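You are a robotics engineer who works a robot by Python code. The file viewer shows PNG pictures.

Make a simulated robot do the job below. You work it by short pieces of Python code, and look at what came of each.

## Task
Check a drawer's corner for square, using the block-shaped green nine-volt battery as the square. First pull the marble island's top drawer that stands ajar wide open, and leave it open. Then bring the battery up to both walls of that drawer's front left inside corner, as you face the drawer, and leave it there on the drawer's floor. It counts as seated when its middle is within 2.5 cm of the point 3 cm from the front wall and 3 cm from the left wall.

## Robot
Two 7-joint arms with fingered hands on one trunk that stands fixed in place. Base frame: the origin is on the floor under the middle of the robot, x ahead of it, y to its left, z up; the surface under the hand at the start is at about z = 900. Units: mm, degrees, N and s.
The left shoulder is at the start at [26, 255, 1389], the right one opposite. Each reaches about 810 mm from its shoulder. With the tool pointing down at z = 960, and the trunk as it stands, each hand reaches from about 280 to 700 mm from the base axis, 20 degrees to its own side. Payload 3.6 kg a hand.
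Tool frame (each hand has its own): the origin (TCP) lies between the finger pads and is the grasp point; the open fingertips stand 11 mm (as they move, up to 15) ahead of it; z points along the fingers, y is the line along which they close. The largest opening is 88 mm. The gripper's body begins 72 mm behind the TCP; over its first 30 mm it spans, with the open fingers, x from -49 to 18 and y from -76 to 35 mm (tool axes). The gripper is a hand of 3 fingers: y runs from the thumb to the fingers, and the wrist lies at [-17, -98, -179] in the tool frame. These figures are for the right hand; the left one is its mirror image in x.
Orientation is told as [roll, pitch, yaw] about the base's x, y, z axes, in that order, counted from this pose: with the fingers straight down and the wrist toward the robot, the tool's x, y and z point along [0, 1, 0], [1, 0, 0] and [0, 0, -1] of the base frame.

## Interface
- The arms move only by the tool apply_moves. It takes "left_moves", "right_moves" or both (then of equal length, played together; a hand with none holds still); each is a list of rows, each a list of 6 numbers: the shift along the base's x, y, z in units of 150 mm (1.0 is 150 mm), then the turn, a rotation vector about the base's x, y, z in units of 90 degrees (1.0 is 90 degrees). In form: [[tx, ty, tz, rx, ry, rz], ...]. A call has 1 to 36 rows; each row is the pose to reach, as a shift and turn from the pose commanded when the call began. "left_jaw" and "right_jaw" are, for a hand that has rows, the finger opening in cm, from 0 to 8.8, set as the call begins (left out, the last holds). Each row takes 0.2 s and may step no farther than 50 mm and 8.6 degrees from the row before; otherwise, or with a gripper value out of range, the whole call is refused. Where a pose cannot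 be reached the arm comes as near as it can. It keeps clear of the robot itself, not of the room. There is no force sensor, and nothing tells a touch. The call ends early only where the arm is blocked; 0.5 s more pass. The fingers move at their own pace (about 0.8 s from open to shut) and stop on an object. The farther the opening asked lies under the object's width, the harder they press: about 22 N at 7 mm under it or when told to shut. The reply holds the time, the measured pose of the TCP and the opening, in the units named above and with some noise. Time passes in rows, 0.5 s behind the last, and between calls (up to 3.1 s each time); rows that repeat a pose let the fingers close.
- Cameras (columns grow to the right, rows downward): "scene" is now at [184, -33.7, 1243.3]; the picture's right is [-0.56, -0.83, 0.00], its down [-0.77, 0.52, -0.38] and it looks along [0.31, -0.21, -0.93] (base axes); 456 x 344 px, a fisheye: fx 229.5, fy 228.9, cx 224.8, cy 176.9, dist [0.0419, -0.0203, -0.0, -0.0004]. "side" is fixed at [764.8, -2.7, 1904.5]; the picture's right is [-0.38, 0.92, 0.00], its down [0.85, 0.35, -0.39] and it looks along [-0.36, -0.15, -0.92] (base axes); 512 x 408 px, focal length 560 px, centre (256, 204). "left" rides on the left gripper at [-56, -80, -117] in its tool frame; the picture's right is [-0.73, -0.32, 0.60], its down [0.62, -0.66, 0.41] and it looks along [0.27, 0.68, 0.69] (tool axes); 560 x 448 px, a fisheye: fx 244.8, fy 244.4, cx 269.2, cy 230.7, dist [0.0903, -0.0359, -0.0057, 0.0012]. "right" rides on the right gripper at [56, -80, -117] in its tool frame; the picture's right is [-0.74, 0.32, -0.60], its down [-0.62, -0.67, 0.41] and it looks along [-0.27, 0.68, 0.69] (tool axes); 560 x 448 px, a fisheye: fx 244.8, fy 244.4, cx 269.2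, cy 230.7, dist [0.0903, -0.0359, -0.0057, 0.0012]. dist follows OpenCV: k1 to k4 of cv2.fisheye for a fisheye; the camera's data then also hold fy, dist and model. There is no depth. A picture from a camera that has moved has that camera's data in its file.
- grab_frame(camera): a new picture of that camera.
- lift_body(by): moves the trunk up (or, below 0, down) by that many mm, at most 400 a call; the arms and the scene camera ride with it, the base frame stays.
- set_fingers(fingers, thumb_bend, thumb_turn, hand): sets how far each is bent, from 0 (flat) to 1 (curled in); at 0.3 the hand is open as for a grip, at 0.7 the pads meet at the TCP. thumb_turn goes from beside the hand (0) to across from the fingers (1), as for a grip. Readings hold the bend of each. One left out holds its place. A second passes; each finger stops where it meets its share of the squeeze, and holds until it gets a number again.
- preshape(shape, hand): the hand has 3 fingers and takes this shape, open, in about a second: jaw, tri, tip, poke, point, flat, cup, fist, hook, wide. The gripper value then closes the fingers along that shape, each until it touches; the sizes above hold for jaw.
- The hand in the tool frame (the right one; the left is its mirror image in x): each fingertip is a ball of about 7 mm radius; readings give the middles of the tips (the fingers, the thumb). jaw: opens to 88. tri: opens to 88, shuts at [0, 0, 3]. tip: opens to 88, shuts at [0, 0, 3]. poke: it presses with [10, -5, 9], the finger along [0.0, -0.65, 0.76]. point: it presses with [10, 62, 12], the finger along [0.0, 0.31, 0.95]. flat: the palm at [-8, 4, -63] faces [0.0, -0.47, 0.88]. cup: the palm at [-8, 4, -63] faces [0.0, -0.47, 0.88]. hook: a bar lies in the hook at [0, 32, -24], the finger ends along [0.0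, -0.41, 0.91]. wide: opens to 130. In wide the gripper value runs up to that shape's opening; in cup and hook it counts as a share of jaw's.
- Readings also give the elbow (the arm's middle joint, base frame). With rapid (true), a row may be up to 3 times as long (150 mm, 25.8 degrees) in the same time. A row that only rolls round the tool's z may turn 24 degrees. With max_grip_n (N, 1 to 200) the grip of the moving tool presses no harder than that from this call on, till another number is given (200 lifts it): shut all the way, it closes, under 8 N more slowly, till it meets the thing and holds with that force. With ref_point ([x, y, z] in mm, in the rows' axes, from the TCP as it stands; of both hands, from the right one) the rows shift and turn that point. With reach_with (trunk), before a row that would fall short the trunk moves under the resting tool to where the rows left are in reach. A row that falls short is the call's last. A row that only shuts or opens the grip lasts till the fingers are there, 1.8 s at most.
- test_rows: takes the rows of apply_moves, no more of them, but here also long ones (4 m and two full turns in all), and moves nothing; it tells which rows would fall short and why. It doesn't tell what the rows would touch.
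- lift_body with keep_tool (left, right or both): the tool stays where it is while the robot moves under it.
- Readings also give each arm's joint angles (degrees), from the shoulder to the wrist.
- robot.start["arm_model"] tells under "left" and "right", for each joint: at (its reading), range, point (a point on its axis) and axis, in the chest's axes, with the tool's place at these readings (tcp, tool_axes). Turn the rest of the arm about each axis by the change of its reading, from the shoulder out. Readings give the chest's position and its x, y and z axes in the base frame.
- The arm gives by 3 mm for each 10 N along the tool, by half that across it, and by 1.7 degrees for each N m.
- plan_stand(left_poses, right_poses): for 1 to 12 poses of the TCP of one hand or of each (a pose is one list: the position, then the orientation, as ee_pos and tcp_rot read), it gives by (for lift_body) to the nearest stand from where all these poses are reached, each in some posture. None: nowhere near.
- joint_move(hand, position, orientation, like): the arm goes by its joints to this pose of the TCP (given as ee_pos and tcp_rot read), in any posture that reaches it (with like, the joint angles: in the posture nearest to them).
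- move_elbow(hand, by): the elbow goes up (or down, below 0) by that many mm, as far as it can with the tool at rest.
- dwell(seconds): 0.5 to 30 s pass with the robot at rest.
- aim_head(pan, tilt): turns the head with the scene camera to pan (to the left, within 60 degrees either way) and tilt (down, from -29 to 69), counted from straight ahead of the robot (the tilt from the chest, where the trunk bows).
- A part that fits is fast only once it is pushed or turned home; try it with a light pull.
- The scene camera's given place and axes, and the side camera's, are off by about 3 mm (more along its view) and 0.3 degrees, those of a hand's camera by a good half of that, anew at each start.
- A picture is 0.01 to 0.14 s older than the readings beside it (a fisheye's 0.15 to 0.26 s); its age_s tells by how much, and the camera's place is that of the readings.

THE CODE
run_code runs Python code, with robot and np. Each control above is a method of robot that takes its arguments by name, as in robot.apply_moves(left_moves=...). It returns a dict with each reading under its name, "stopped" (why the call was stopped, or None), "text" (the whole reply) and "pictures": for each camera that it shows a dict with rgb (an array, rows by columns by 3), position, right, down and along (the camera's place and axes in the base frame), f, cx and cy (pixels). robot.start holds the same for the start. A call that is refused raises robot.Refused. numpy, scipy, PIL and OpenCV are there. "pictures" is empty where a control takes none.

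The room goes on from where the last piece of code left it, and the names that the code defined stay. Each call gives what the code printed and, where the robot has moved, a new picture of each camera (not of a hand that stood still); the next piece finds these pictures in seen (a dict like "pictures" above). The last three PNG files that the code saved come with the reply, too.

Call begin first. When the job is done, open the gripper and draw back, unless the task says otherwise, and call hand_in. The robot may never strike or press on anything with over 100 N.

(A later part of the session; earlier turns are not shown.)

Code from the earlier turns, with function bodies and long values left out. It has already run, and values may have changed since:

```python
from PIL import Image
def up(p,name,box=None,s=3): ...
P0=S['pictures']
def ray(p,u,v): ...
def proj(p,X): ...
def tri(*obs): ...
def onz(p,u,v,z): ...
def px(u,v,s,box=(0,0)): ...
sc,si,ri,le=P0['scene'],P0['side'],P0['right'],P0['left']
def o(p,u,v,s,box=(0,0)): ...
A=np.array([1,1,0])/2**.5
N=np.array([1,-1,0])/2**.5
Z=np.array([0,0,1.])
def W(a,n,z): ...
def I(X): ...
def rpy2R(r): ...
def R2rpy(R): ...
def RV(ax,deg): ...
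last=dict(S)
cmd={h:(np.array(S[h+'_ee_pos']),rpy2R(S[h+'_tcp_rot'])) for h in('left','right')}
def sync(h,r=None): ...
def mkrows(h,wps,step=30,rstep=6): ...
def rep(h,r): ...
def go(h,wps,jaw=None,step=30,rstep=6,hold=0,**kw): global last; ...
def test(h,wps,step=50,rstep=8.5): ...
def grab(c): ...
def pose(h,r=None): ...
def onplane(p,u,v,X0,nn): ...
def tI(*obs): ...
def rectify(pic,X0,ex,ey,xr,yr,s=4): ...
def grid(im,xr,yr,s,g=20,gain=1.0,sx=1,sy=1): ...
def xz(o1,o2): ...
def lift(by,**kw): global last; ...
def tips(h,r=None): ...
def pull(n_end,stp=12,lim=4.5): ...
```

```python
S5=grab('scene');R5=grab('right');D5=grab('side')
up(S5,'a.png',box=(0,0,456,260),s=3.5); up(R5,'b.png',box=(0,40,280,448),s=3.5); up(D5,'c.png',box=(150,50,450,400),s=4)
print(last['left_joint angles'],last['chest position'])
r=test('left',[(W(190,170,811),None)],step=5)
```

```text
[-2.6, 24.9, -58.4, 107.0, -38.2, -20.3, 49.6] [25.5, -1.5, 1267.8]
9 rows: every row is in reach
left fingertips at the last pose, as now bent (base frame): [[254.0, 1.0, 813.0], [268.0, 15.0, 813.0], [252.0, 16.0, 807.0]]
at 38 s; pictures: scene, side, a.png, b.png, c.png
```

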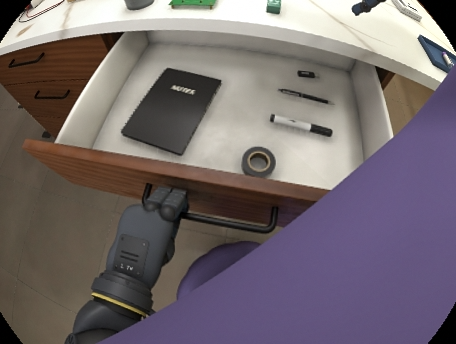

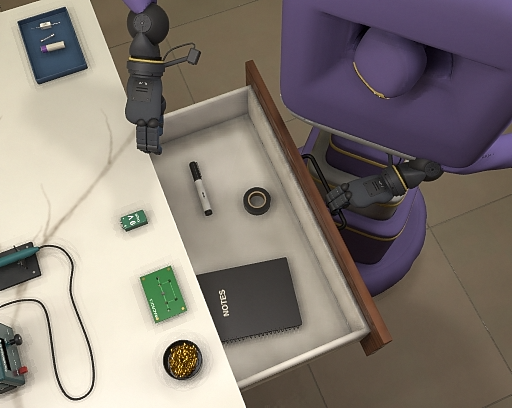

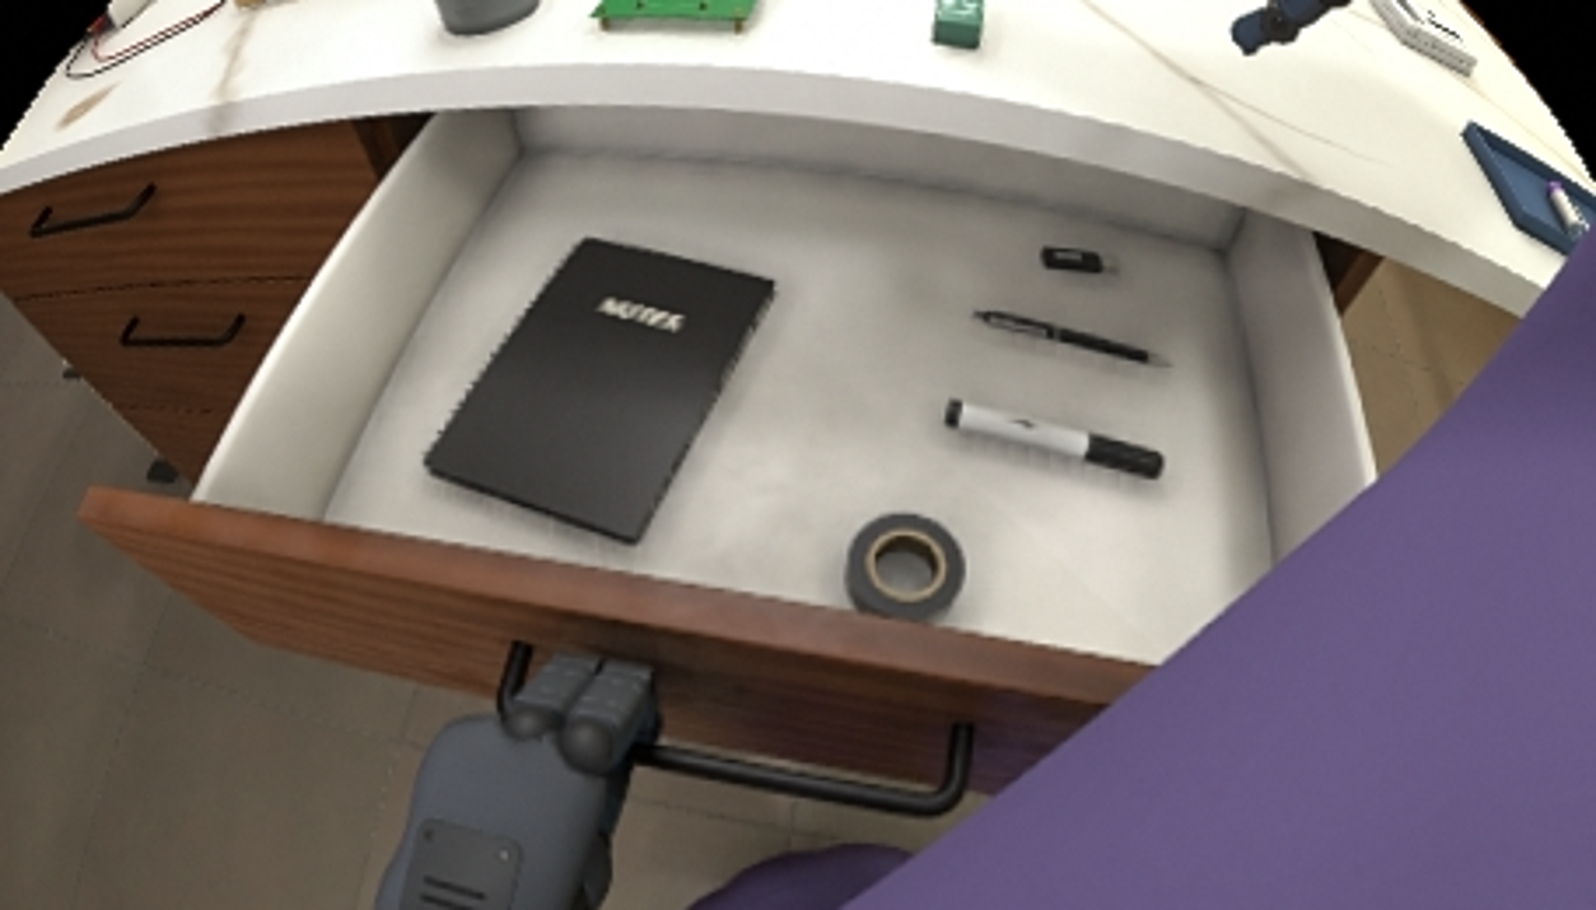

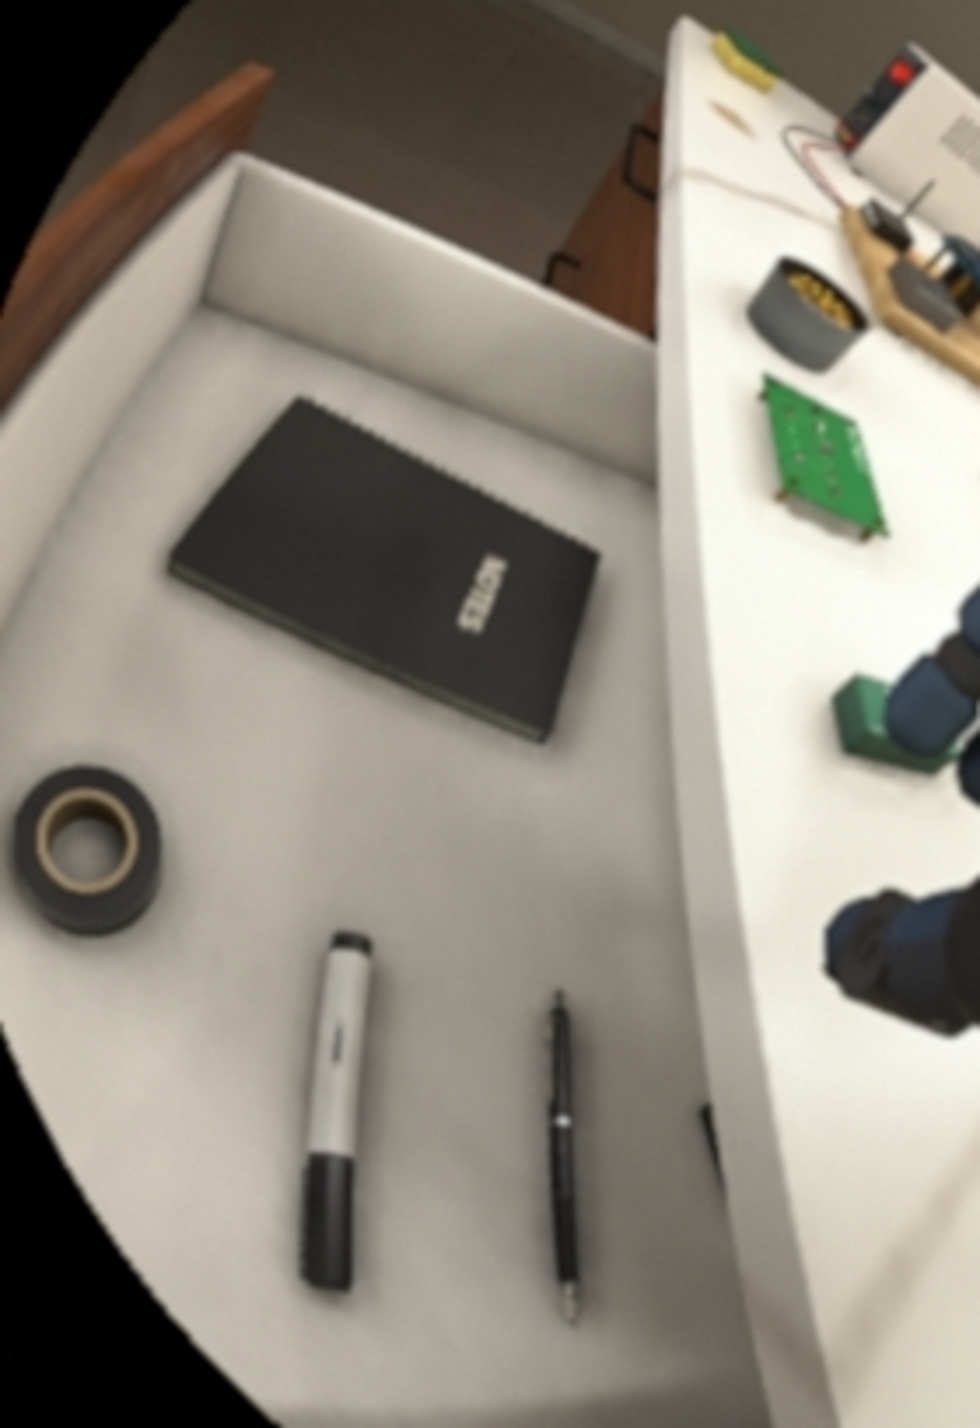

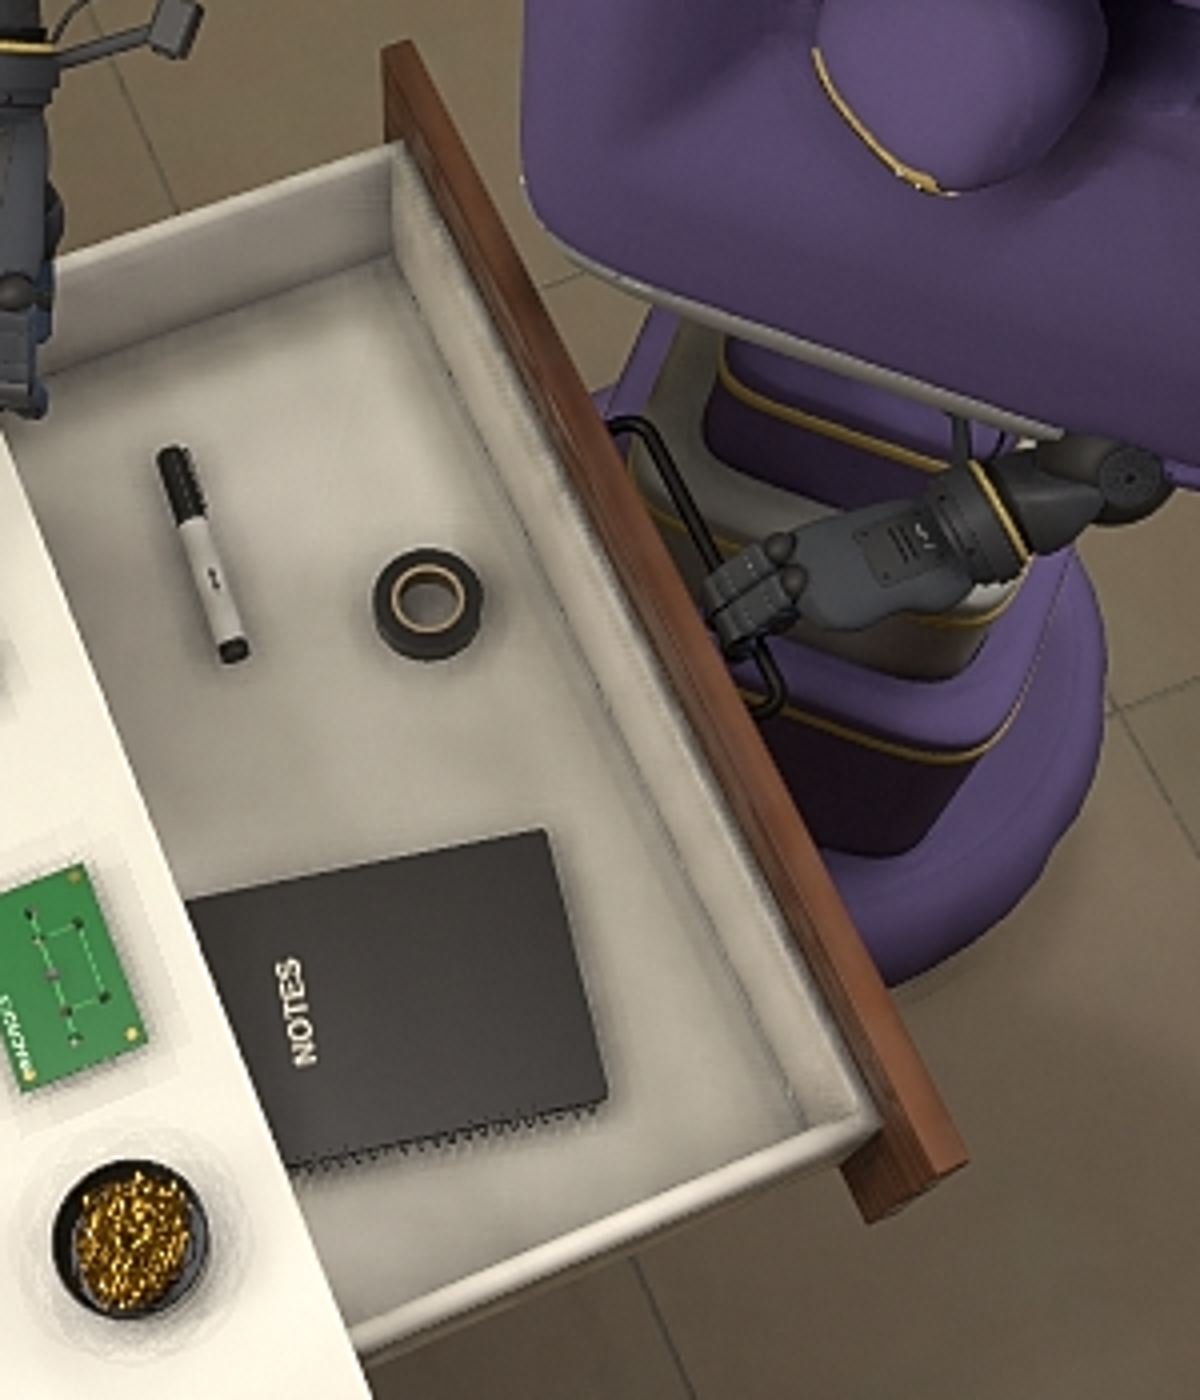

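```python
s5=lambda u,v:o(S5,u,v,3.5); r5=lambda u,v:o(R5,u,v,3.5,(0,40)); d5=lambda u,v:o(D5,u,v,4,(150,50))
print('nb corner FL',tI(s5(425,462),r5(301,398),d5(608,1097)))
print('nb corner FR',tI(s5(638,538),r5(171,558),d5(545,829)))
print('nb corner BR',tI(s5(774,281),r5(548,727)))
print('pen tip',tI(s5(1170,365),r5(571,1325)))
print('marker end',tI(s5(953,412),r5(352,940),d5(234,653)))
print('panel top L outer',tI(s5(79,517),r5(252,63),d5(968,1161)))
print('panel top L inner',tI(s5(90,487),r5(274,71),d5(932,1179)))
print('inner top corner',tI(r5(241,168),d5(857,1114)))
print('outer top corner',tI(r5(238,152),d5(880,1128)))
for z in (745,750,755,760,765):
    print(z,'FL floor r',I(onz(*r5(203,301),z)),'| front edge side',I(onz(*d5(795,1100),z)),I(onz(*d5(600,688),z)),'front edge r',I(onz(*r5(35,575),z)),'| left edge scene',I(onz(*s5(325,515),z)),'BL',I(onz(*s5(521,152),z)),'BR',I(onz(*s5(1226,250),z)),'FR',I(onz(*d5(392,253),z)))
# closed fronts
print('neighbour handle root',tI(s5(153,187),o(sc,185,238,3)), I(onz(*s5(153,187),816)))
for uv in[(720,375),(722,345),(735,395)]: print(I(onz(*d5(*uv),845)))
```

```text
nb corner FL (array([372.8, 372.6, 737.6]), array([2.3, 2.7, 1.9]))
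nb corner FR (array([228.2, 344.9, 738. ]), array([1.5, 2.9, 2.5]))
nb corner BR (array([194.4, 547.2, 738.5]), array([0.7, 0.7]))
pen tip (array([-77.9, 546.8, 729.9]), array([0.4, 0.4]))
marker end (array([ 68.1, 462.5, 738.8]), array([2. , 1.1, 1.8]))
panel top L outer (array([480.4, 250.7, 865.6]), array([1.2, 1.6, 0.9]))
panel top L inner (array([481.5, 267.7, 866. ]), array([2.3, 1.1, 1.6]))
inner top corner (array([437.6, 279.3, 821.6]), array([2.9, 2.9]))
outer top corner (array([447.9, 272. , 824.8]), array([2., 2.]))
745 FL floor r [412.  290.6 745. ] | front edge side [411.3 283.7 745. ] [165.9 283.  745. ] front edge r [188.3 291.8 745. ] | left edge scene [424.4 324.8 745. ] BL [427.3 670.3 745. ] BR [-132.5  673.8  745. ] FR [-137.7  283.1  745. ]
750 FL floor r [404.9 292.5 750. ] | front edge side [411.8 284.9 750. ] [167.5 284.1 750. ] front edge r [184.5 293.6 750. ] | left edge scene [420.2 322.6 750. ] BL [423.1 663.4 750. ] BR [-129.2  666.9  750. ] FR [-134.7  284.3  750. ]
755 FL floor r [397.9 294.4 755. ] | front edge side [412.4 286.  755. ] [169.2 285.2 755. ] front edge r [180.7 295.5 755. ] | left edge scene [416.  320.4 755. ] BL [418.8 656.6 755. ] BR [-125.9  660.   755. ] FR [-131.8  285.4  755. ]
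760 FL floor r [390.8 296.3 760. ] | front edge side [412.9 287.1 760. ] [170.8 286.3 760. ] front edge r [177.  297.4 760. ] | left edge scene [411.8 318.2 760. ] BL [414.6 649.7 760. ] BR [-122.6  653.1  760. ] FR [-128.9  286.5  760. ]
765 FL floor r [383.8 298.1 765. ] | front edge side [413.5 288.2 765. ] [172.4 287.4 765. ] front edge r [173.2 299.2 765. ] | left edge scene [407.6 316.  765. ] BL [410.4 642.9 765. ] BR [-119.3  646.2  765. ] FR [-126.   287.6  765. ]
neighbour handle root (array([734.6, 569.6, 815.9]), array([0.5, 0.5])) [734.1 569.9 816. ]
[ 58.9 171.8 845. ]
[ 42.6 162.9 845. ]
[ 72.9 169.6 845. ]
at 38 s; pictures: none, as the robot has not moved
```

```python
pull(190,stp=4,lim=3.2)
```

```text
210.0 [-1.3  1.1 -3.5] 4.6 [0.2, -31.8, -45.1] [-9.4, 9.3, 2.0] None
206.0 [-0.1  2.4 -3.3] 4.6 [0.2, -31.8, -45.1] [-9.4, 9.3, 2.0] None
202.0 [ 0.9  1.5 -5.2] 4.6 [0.2, -31.8, -45.2] [-9.4, 9.3, 2.0] None
198.0 [-0.   1.8 -4. ] 4.6 [0.1, -31.7, -45.0] [-9.4, 9.3, 2.0] None
194.0 [-0.1  0.4 -3.7] 4.6 [0.1, -31.7, -45.0] [-9.4, 9.3, 2.0] None
190 [-0.8  1.3 -4.1] 4.6 [0.2, -31.7, -45.0] [-9.4, 9.3, 2.0] None
at 41 s; pictures: scene, left, side
```

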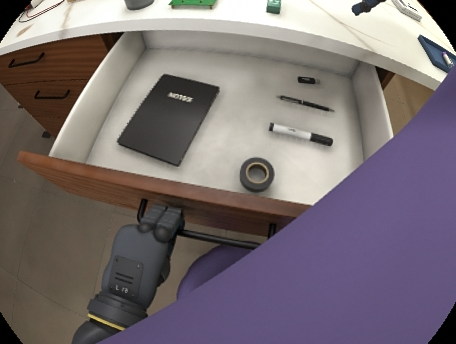

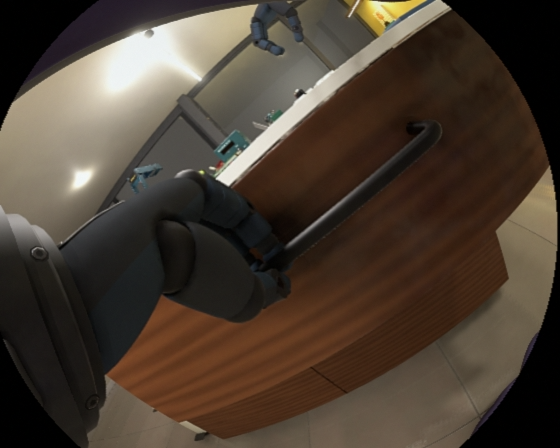

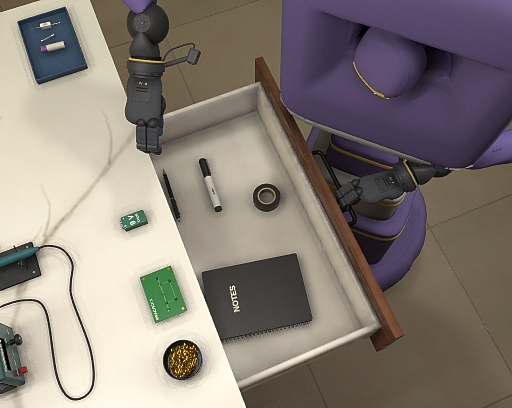

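```python
for p_,rp in [(W(-20,400,980),[0,-10,90]),(W(0,420,980),[0,-10,85]),(W(-20,380,960),[0,0,100])]:
    test('right',[(p_,rpy2R(rp))])
print(last['right_elbow'],last['right_joint angles'])
```

```text
9 rows: every row is in reach
right fingertips at the last pose, as now bent (base frame): [[259.0, -275.0, 980.0], [279.0, -275.0, 980.0], [269.0, -319.0, 972.0]]
9 rows: every row is in reach
right fingertips at the last pose, as now bent (base frame): [[289.0, -274.0, 980.0], [309.0, -276.0, 980.0], [295.0, -319.0, 972.0]]
11 rows: every row is in reach
right fingertips at the last pose, as now bent (base frame): [[241.0, -263.0, 956.0], [261.0, -260.0, 956.0], [259.0, -306.0, 956.0]]
[49.5, -563.3, 1309.6] [18.7, 101.3, -53.4, 135.4, -2.4, -24.7, 89.6]
at 41 s; pictures: scene, side
```

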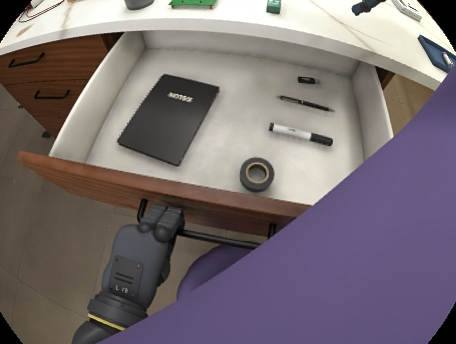

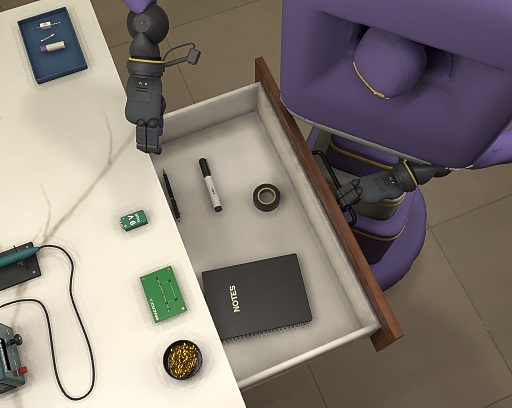

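```python
for p_,rp in [(W(-130,260,930),[0,-10,90]),(W(-150,280,930),[0,-10,80]),(W(-200,280,930),[0,-10,75]),(W(-150,300,930),[0,-10,90])]:
    Q=rpy2R(rp); print('cam',I(p_+Q@np.array([56,-80,-117])))
    test('right',[(W(-80,420,980),rpy2R([0,-10,70])),(p_,Q)])
```

```text
cam [-239.7  290.5 1031.3]
11 rows: every row is in reach
right fingertips at the last pose, as now bent (base frame): [[82.0, -254.0, 930.0], [102.0, -254.0, 930.0], [92.0, -298.0, 922.0]]
cam [-263.3  291.  1031.3]
11 rows: every row is in reach
right fingertips at the last pose, as now bent (base frame): [[86.0, -281.0, 930.0], [106.0, -284.0, 930.0], [88.0, -326.0, 922.0]]
cam [-313.8  281.1 1031.3]
11 rows: every row is in reach
right fingertips at the last pose, as now bent (base frame): [[53.0, -316.0, 930.0], [72.0, -321.0, 930.0], [51.0, -361.0, 922.0]]
cam [-259.7  330.5 1031.3]
10 rows: every row is in reach
right fingertips at the last pose, as now bent (base frame): [[96.0, -296.0, 930.0], [116.0, -296.0, 930.0], [106.0, -341.0, 922.0]]
at 41 s; pictures: scene, side
```

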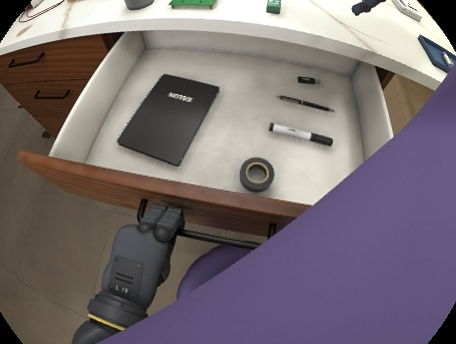

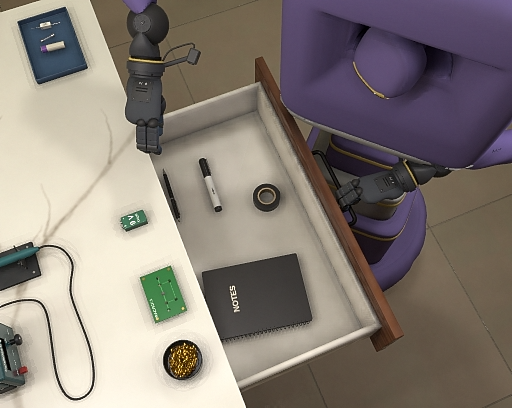

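```python
wps=[(W(-80,420,985),rpy2R([0,-10,65])),(W(-190,260,935),rpy2R([0,-10,75]))]
r=test('right',wps)
if 'every row' in r['text']:
    go('right',wps,step=25,rstep=6); rep('left',last)
    R6=grab('right'); D6=grab('side'); up(R6,'a.png',s=2.5); up(D6,'b.png',box=(280,100,440,260),s=7)
```

```text
11 rows: every row is in reach
right fingertips at the last pose, as now bent (base frame): [[46.0, -294.0, 935.0], [65.0, -300.0, 935.0], [44.0, -340.0, 927.0]]
right pos [  50.1 -320.7  933.9] anz [-191.3  262.2  933.9] rpy [-0.2, -10.3, 75.0] w 30.6 err(anz) [-1.3  2.2 -1.1] rerr [ 0.2 -0.3 -0. ] J [46.5, 119.5, -123.0, 140.5, -26.5, 21.3, 33.9] elb [-57.9, -538.1, 1351.0] stopped None
left pos [269.1  -1.5 806.7] anz [189.2 191.3 806.7] rpy [0.1, -31.7, -45.0] w 4.5 err(anz) [-0.8  1.3 -4.3] rerr [0.3 0.2 0.1] J [-6.7, 27.2, -56.1, 109.4, -40.4, -18.4, 50.2] elb [5.7, 377.1, 979.9] stopped None
at 45 s; pictures: scene, right, side, a.png, b.png
```

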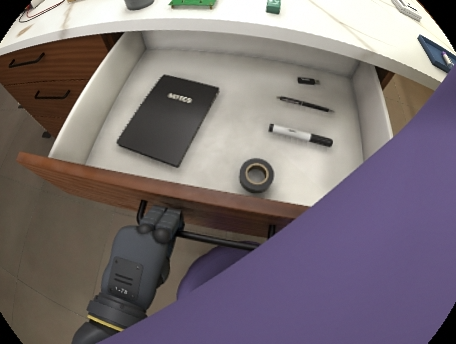

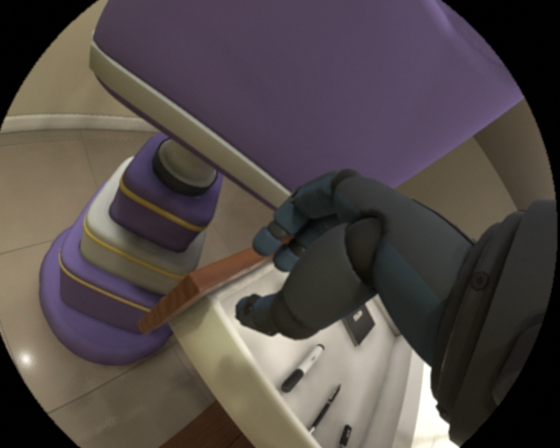

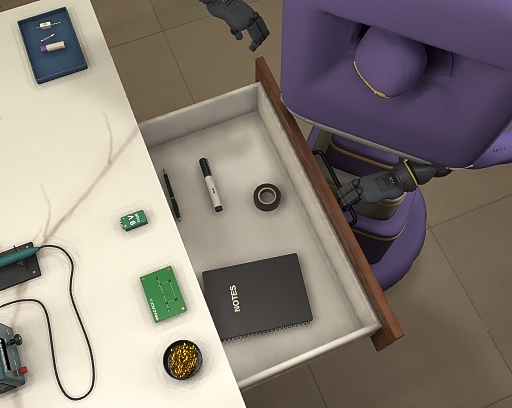

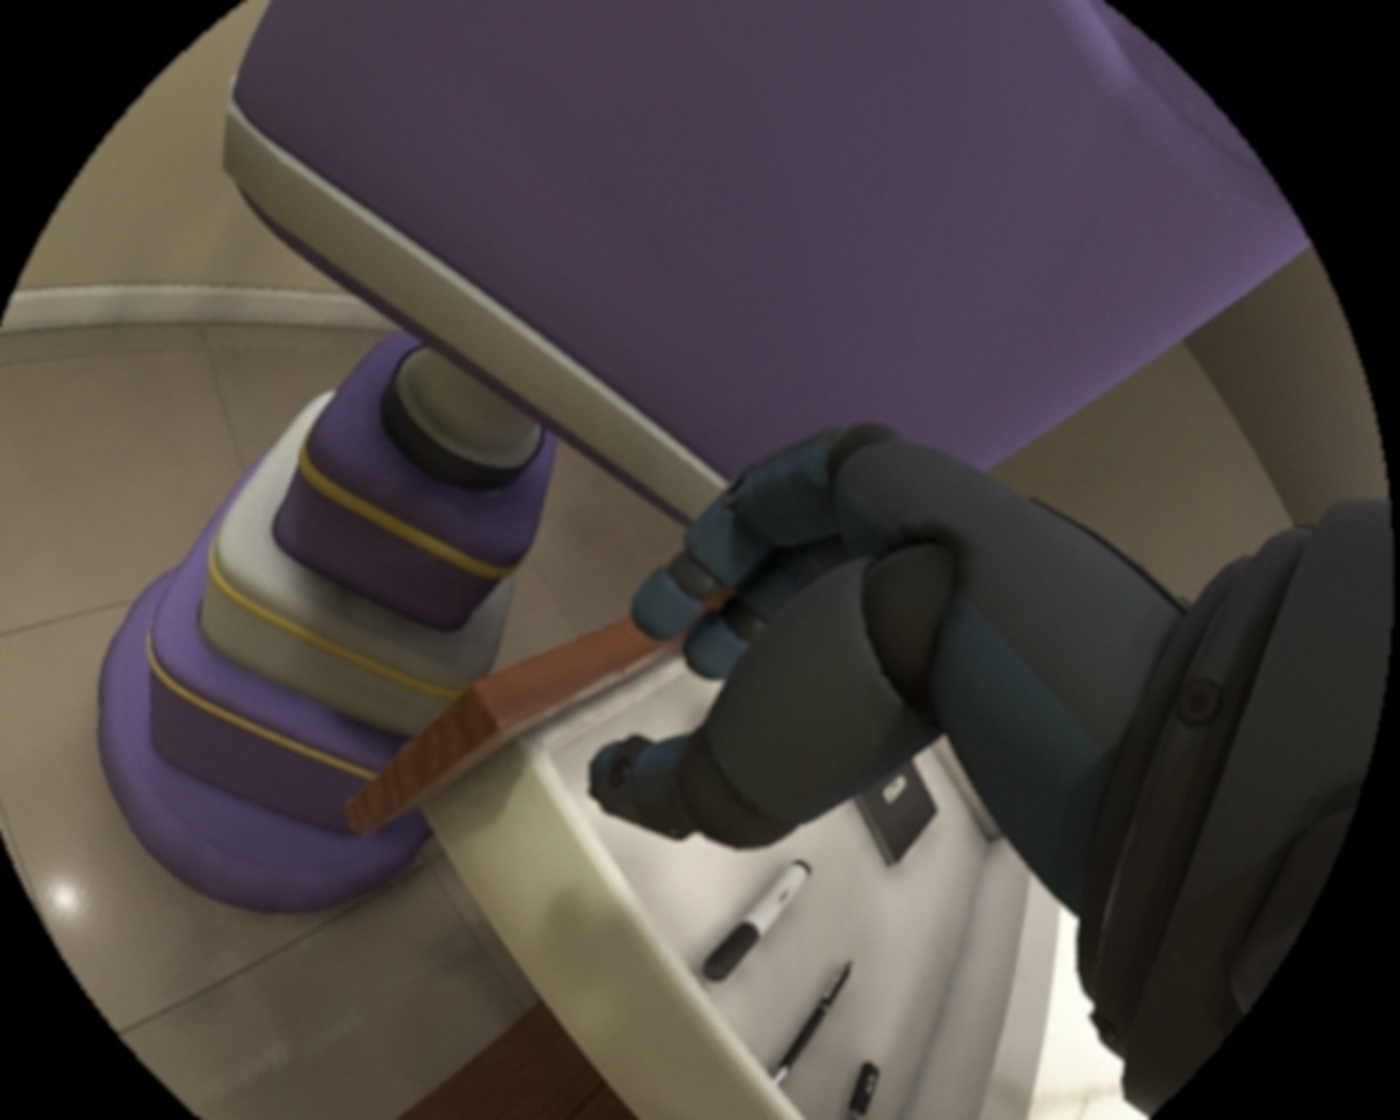

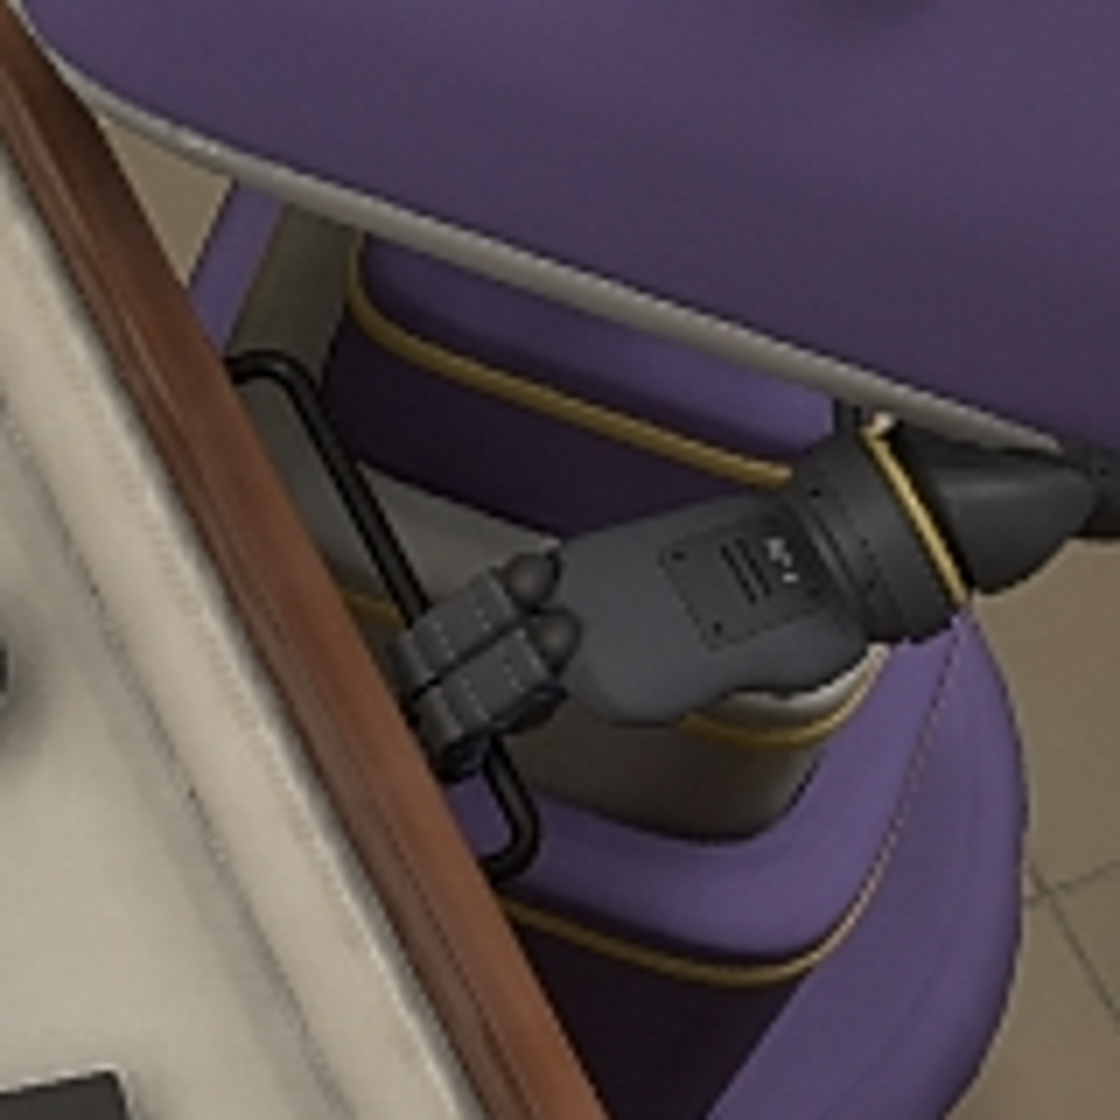

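```python
r6=lambda u,v:o(R6,u,v,2.5); d6=lambda u,v:o(D6,u,v,7,(280,100))
for a_,b_ in [((500,572),(372,318)),((490,573),(357,295)),((506,570),(400,340))]:
    X,e=tri(r6(*a_),d6(*b_)); print(X,I(X),e)
X,e=tri(r6(490,573),d6(357,295)); z3=X[2]
for uv in[(303,463),(350,500),(420,545),(470,568)]: print(onz(*r6(*uv),z3))
for uv in[(355,250),(357,295),(372,318),(400,340),(600,420)]: print(onz(*d6(*uv),z3),I(onz(*d6(*uv),z3)))
print('handle',I(onz(*d6(300,385),815.5)),I(onz(*d6(380,540),815.5)))
# chest lower edge: the right side lies at about y=-half width
for yy in (-190,-205,-220):
    print(yy,[onplane(*r6(*uv),np.array([0,yy,0.]),np.array([0,1,0.])) for uv in[(400,322),(680,515)]])
print('chest front edge',[onplane(*d6(*uv),np.array([0,0,1000.]),Z) for uv in[(90,105),(600,310)]])
```

```text
[ 78.5 -81.9 694.7] [ -2.4 113.4 694.7] [0.7 0.7]
[ 71.4 -89.2 695.3] [-12.6 113.5 695.3] [1.6 1.6]
[ 82.8 -71.5 690.9] [  8.  109.1 690.9] [1.4 1.4]
[-88.2 -80.3 695.3]
[-45.6 -89.4 695.3]
[ 13.5 -95.5 695.3]
[ 54.4 -92.6 695.3]
[ 56.1 -96.8 695.3] [-28.8 108.1 695.3]
[ 72.9 -90.2 695.3] [-12.2 115.3 695.3]
[ 79.5 -82.3 695.3] [ -2.  114.4 695.3]
[ 84.  -70.3 695.3] [  9.6 109.1 695.3]
[ 87.2   3.9 695.3] [ 64.4  58.9 695.3]
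handle [ 64.6 188.  815.5] [122.6 188.2 815.5]
-190 [array([ -57.9, -190. ,  903.5]), array([  84.9, -190. ,  898. ])]
-205 [array([ -56.1, -205. ,  912.8]), array([  76.5, -205. ,  907.7])]
-220 [array([ -54.4, -220. ,  922.1]), array([  68.1, -220. ,  917.4])]
chest front edge [array([ 219.8, -153.6, 1000. ]), array([ 227.2,   -7.8, 1000. ])]
at 45 s; pictures: none, as the robot has not moved
```

```python
keep=cmd['left']
r=robot.lift_body(by=60,keep_tool='left'); last=r; sync('right'); rep('left',r); print(r['chest position'],r['text'][:300])
test('left',[(W(190,130,811),None)],step=5)
```

```text
left pos [269.1  -1.6 806.8] anz [189.2 191.4 806.8] rpy [0.1, -31.7, -45.0] w 4.0 err(anz) [-0.8  1.4 -4.2] rerr [0.3 0.2 0.1] J [-12.3, 18.3, -46.2, 94.2, -50.1, -3.9, 53.1] elb [-22.2, 332.3, 1026.8] stopped None
[14.1, -0.7, 1326.4] time: 47.1
left_ee_pos: [269.1, -1.6, 806.8]
left_tcp_rot: [0.1, -31.7, -45.0]
left_width: 4.0
left_shape: jaw
left_bend: [0.7, 0.72, 1.0]
left_fingertips: [[-9.4, 9.3, 2.0], [9.7, 8.3, 1.9], [-0.2, -4.1, 1.0]]
left_joint angles: [-12.3, 18.3, -46.2, 94.2, -50.1, -3.9, 53.1]
left_elbow: [-22.2, 332.
12 rows: every row is in reach
left fingertips at the last pose, as now bent (base frame): [[226.0, 29.0, 813.0], [240.0, 43.0, 813.0], [225.0, 44.0, 807.0]]
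at 47 s; pictures: scene, right, side
```

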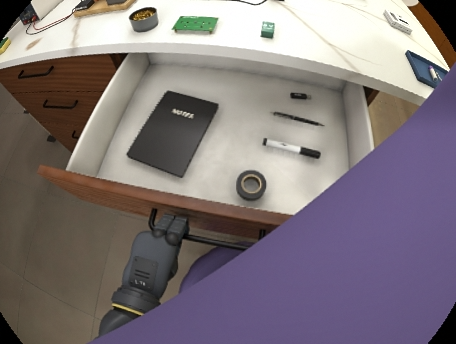

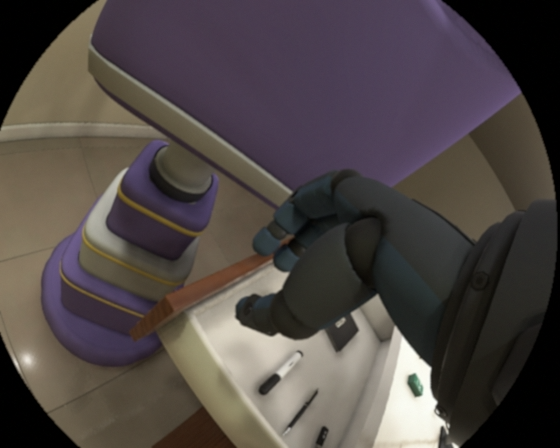

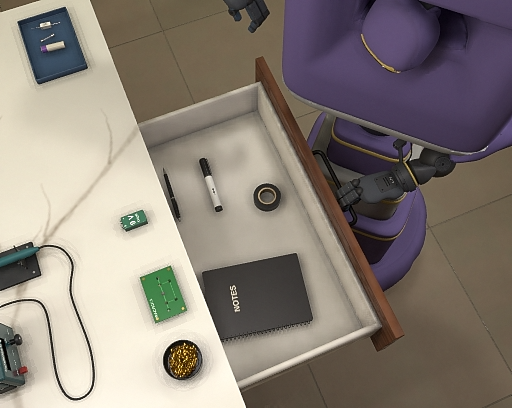

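```python
print(last['chest axes'])
pull(150,stp=4,lim=3.2)
```

```text
[[0.9994, 0.0001, -0.0345], [0.0, 1.0, 0.001], [0.0345, -0.001, 0.9994]]
186.0 [-0.   2.4 -4. ] 4.0 [0.1, -31.7, -45.0] [-9.4, 9.3, 2.0] None
182.0 [ 0.1  1.5 -4.6] 3.7 [0.1, -31.8, -45.0] [-9.4, 9.3, 2.0] None
178.0 [-0.7  2.4 -3.5] 3.7 [0.1, -31.7, -45.0] [-9.4, 9.3, 2.0] None
174.0 [-0.4  1.6 -3.1] 3.7 [0.1, -31.7, -45.0] [-9.4, 9.3, 2.0] None
170.0 [ 0.7  1.6 -3. ] 3.7 [0.2, -31.7, -45.0] [-9.4, 9.3, 2.0] None
166.0 [-0.8  1.6 -3.2] 3.3 [0.1, -31.7, -45.0] [-9.4, 9.3, 2.0] None
162.0 [-0.2  1.9 -3.8] 3.3 [0.2, -31.7, -45.1] [-9.4, 9.3, 2.0] None
158.0 [ 0.1  1.7 -4. ] 3.3 [0.1, -31.8, -45.0] [-9.4, 9.3, 2.0] None
154.0 [-1.   2.6 -4.7] 3.3 [0.2, -31.9, -45.0] [-9.4, 9.3, 2.0] None
150 [-0.4  5.5 -3.6] 3.4 [0.1, -32.0, -45.1] [-10.2, 10.5, 3.2] None
at 52 s; pictures: scene, left, side
```

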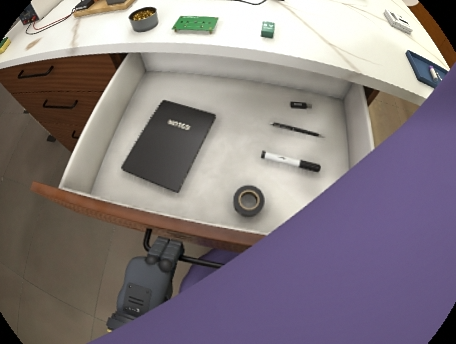

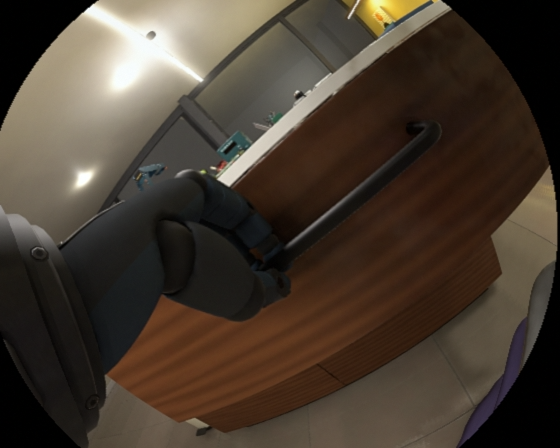

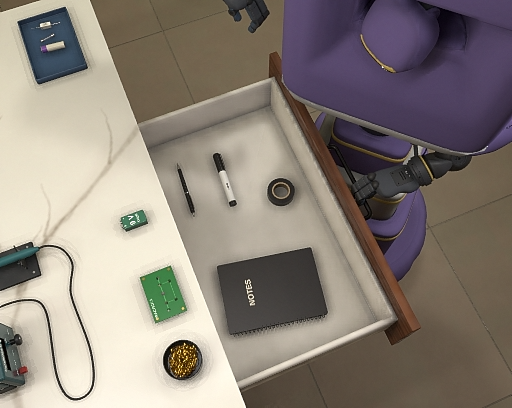

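```python
go('left',[(W(190,153,812),None)],step=4)
go('left',[(W(190,153,812),None)],jaw=2.6,hold=3)
print(tips('left'))
test('left',[(W(190,152,836),None),(W(260,146,840),None),(W(380,140,860),None),(W(480,140,960),None)],step=20)
```

```text
left pos [244.1  24.2 807.2] anz [189.7 155.5 807.2] rpy [0.2, -31.9, -45.2] w 3.8 err(anz) [-0.3  2.5 -4.8] rerr [ 0.2 -0.  -0.1] J [-19.3, 20.0, -40.8, 97.5, -51.4, 0.5, 51.5] elb [-55.1, 341.2, 1040.1] stopped None
left pos [242.8  26.9 810.8] anz [190.7 152.7 810.8] rpy [0.0, -32.0, -45.0] w 27.4 err(anz) [ 0.7 -0.3 -1.2] rerr [0. 0. 0.] J [-19.1, 21.0, -41.4, 98.6, -51.0, -0.4, 51.8] elb [-52.4, 350.7, 1039.5] stopped None
[[180.8 172.1 819.2]
 [201.4 172.3 819. ]
 [190.8 135.6 797.8]]
21 rows: every row is in reach
left fingertips at the last pose, as now bent (base frame): [[446.0, 219.0, 967.0], [460.0, 234.0, 967.0], [427.0, 252.0, 946.0]]
at 55 s; pictures: scene, left, side
```

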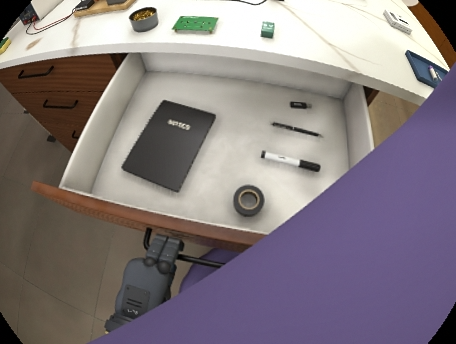

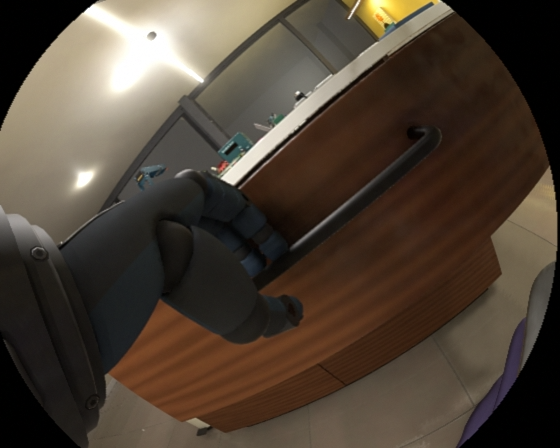

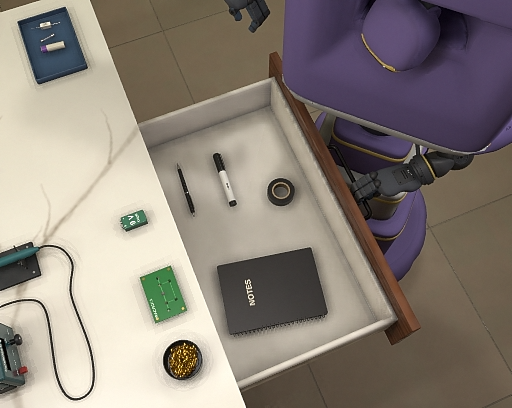

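```python
go('left',[(W(190,152,836),None)],step=8)
print(tips('left'))
if not last['stopped']:
    go('left',[(W(260,146,840),None),(W(380,140,860),None),(W(480,140,960),None)],step=20)
print(last['chest position'])
```

```text
left pos [242.4  26.4 834.5] anz [190.1 152.7 834.5] rpy [0.1, -32.0, -45.1] w 27.4 err(anz) [ 0.1  0.7 -1.5] rerr [ 0.1 -0.1 -0. ] J [-17.1, 25.7, -46.5, 104.8, -47.9, -7.2, 52.5] elb [-41.2, 374.7, 1045.6] stopped None
[[180.1 172.1 842.8]
 [200.7 172.4 842.7]
 [190.2 135.6 821.5]]
left pos [438.3 240.4 959.4] anz [479.9 139.9 959.4] rpy [0.0, -32.0, -45.0] w 27.4 err(anz) [-0.1 -0.1 -0.6] rerr [0. 0. 0.] J [23.8, 63.8, -57.2, 104.5, -21.7, 5.5, 75.1] elb [108.3, 523.7, 1182.8] stopped None
[13.8, -0.2, 1325.5]
at 61 s; pictures: scene, left, side
```

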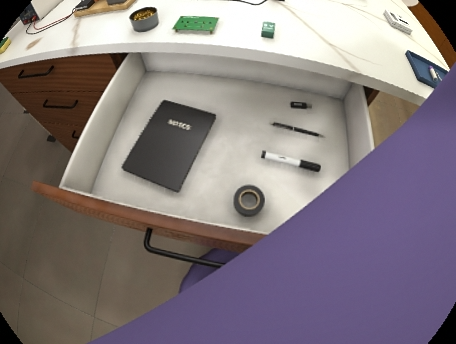

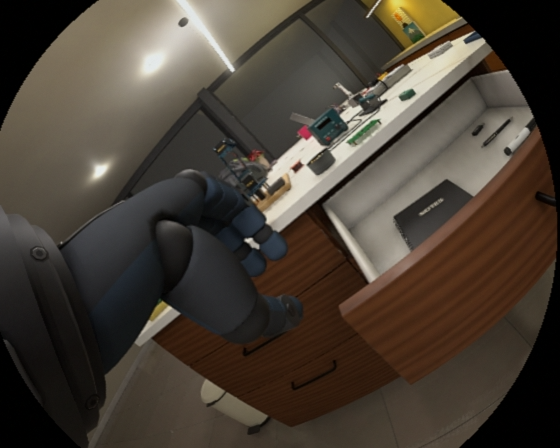

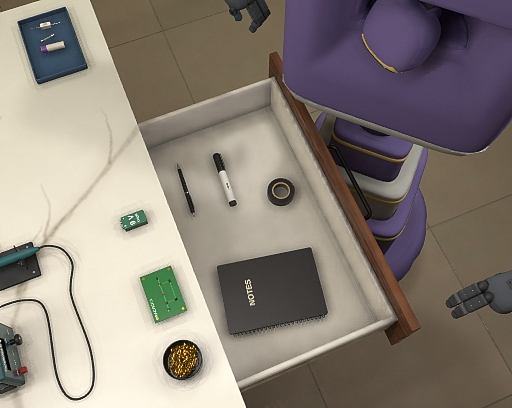

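```python
D7=grab('side');S7=grab('scene')
def top(pic,z,ar,nr,s=8,g=10,gain=1.0):
    # view from above; picture right = -a, picture down = -n
    xr=(-ar[1],-ar[0]); yr=(-nr[1],-nr[0])
    return grid(rectify(pic,W(0,0,z),-A,-N,xr,yr,s),xr,yr,s,g,gain,-1,-1)
Image.fromarray(np.hstack([top(p_,918,(60,140),(560,660),s=6) for p_ in (D7,P0['right'],S7)])).save('a.png')
def OR(th,rho,dy=0): return RV(Z,dy)@RV(A,rho)@RV(N,th)@rpy2R([0,0,45])
for th,rho in[(8,15),(8,0),(0,15)]:
    Q=OR(th,rho); rp=[float(x) for x in R2rpy(Q)]
    print(th,rho,np.array(rp),'pick',robot.plan_stand(right_poses=[list(map(float,W(101,608,912)))+rp])['text'],'place',robot.plan_stand(right_poses=[list(map(float,W(380,262,738)))+rp])['text'])
Q=OR(8,15)
test('right',[(W(-80,420,1020),rpy2R([0,-10,60])),(W(101,608,1000),Q),(W(101,608,912),Q)])
test('right',[(W(-80,420,1020),rpy2R([0,-10,60])),(W(250,400,980),Q),(W(380,262,900),Q),(W(380,262,738),Q)])
```

```text
8 15 [15.1 -7.7 42.9] pick by: -200.0 place by: -200.0
8 0 [ 0. -8. 45.] pick by: -100.0 place by: -200.0
0 15 [15.  0. 45.] pick by: -200.0 place by: -200.0
12 rows: every row is in reach
right fingertips at the last pose, as now bent (base frame): [[509.0, -334.0, 914.0], [523.0, -348.0, 909.0], [484.0, -371.0, 906.0]]
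20 rows: right hand would fall short: row 20 (row 20: the arm is stretched; short by 17.0 mm and 0.0 degrees; the last pose is in reach with the trunk moved by -100.0 mm; with reach_with the robot looks for a place from which the rows are in reach)
right fingertips at the last pose, as now bent (base frame): [[462.0, 108.0, 740.0], [476.0, 94.0, 735.0], [436.0, 70.0, 732.0]]
at 61 s; pictures: scene, side, a.png
```

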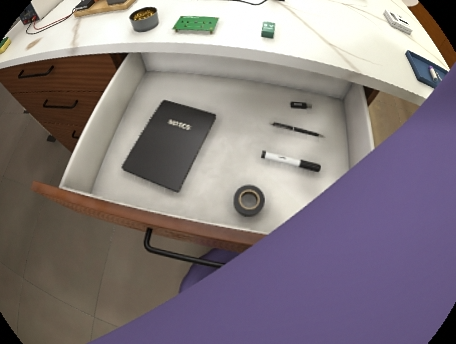

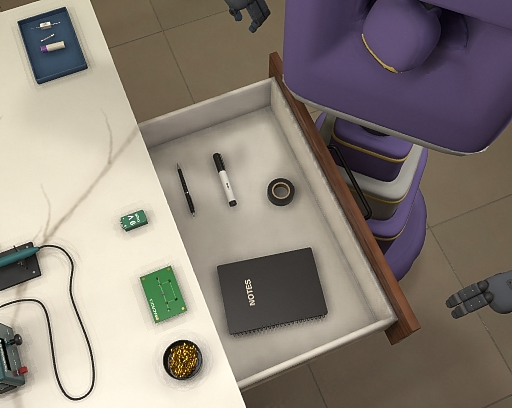

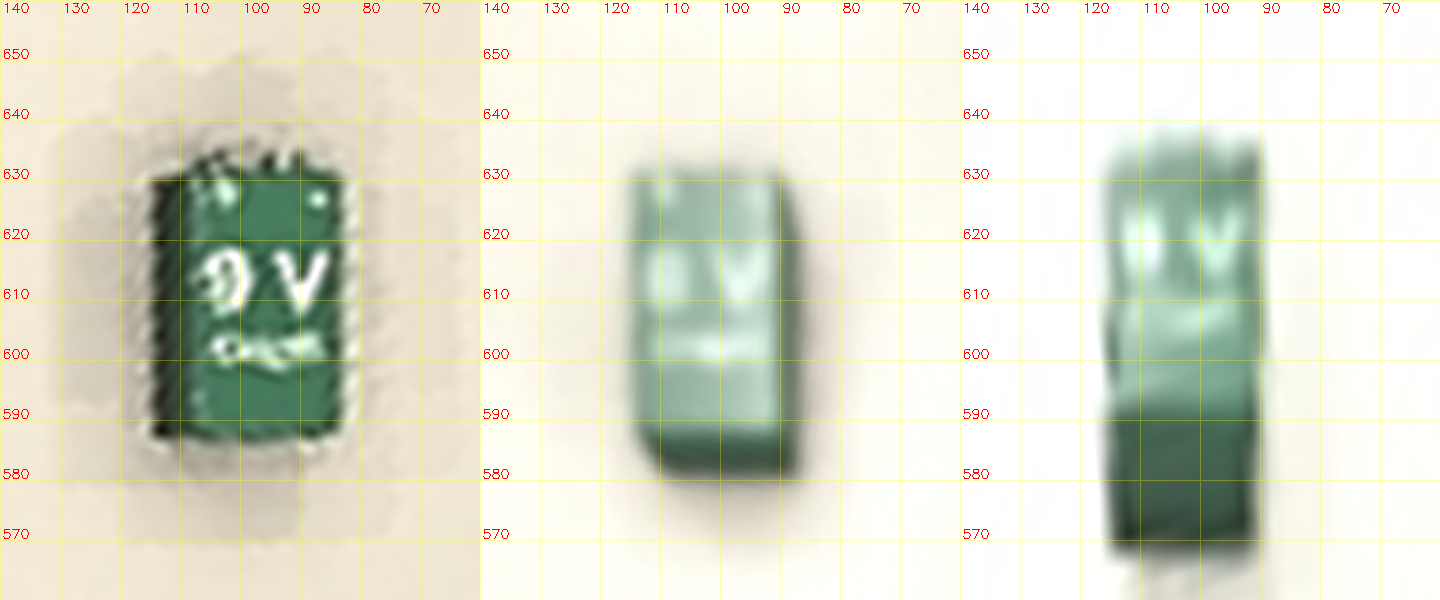

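```python
Qg=OR(5,12)
wps=[(W(-80,420,1020),rpy2R([0,-10,60])),(W(100,613,1000),Qg),(W(100,613,965),Qg)]
r=test('right',wps+[(W(100,613,912),Qg)])
if 'every row' in r['text']:
    go('right',wps,step=25,rstep=6,jaw=5.0)
    robot.dwell(seconds=0.5)
    R8=grab('right'); D8=grab('side')
    up(R8,'a.png',box=(140,160,380,400),s=5)
    print(tips('right'),I(R8['position']))
```

```text
13 rows: every row is in reach
right fingertips at the last pose, as now bent (base frame): [[512.0, -338.0, 913.0], [526.0, -352.0, 909.0], [487.0, -376.0, 907.0]]
right pos [ 503.4 -361.1  964.5] anz [100.6 611.3 964.5] rpy [12.3, -4.7, 44.2] w 48.4 err(anz) [ 0.6 -1.7 -0.5] rerr [0.1 0.3 0.3] J [35.5, 49.7, -33.6, 71.7, -85.2, 62.4, 134.3] elb [170.9, -483.2, 1166.4] stopped None
[[132.2 601.5 966. ]
 [132.3 620.6 962. ]
 [ 67.6 610.4 959.1]] [   9.7  579.8 1084.5]
at 67 s; pictures: scene, right, side, a.png
```

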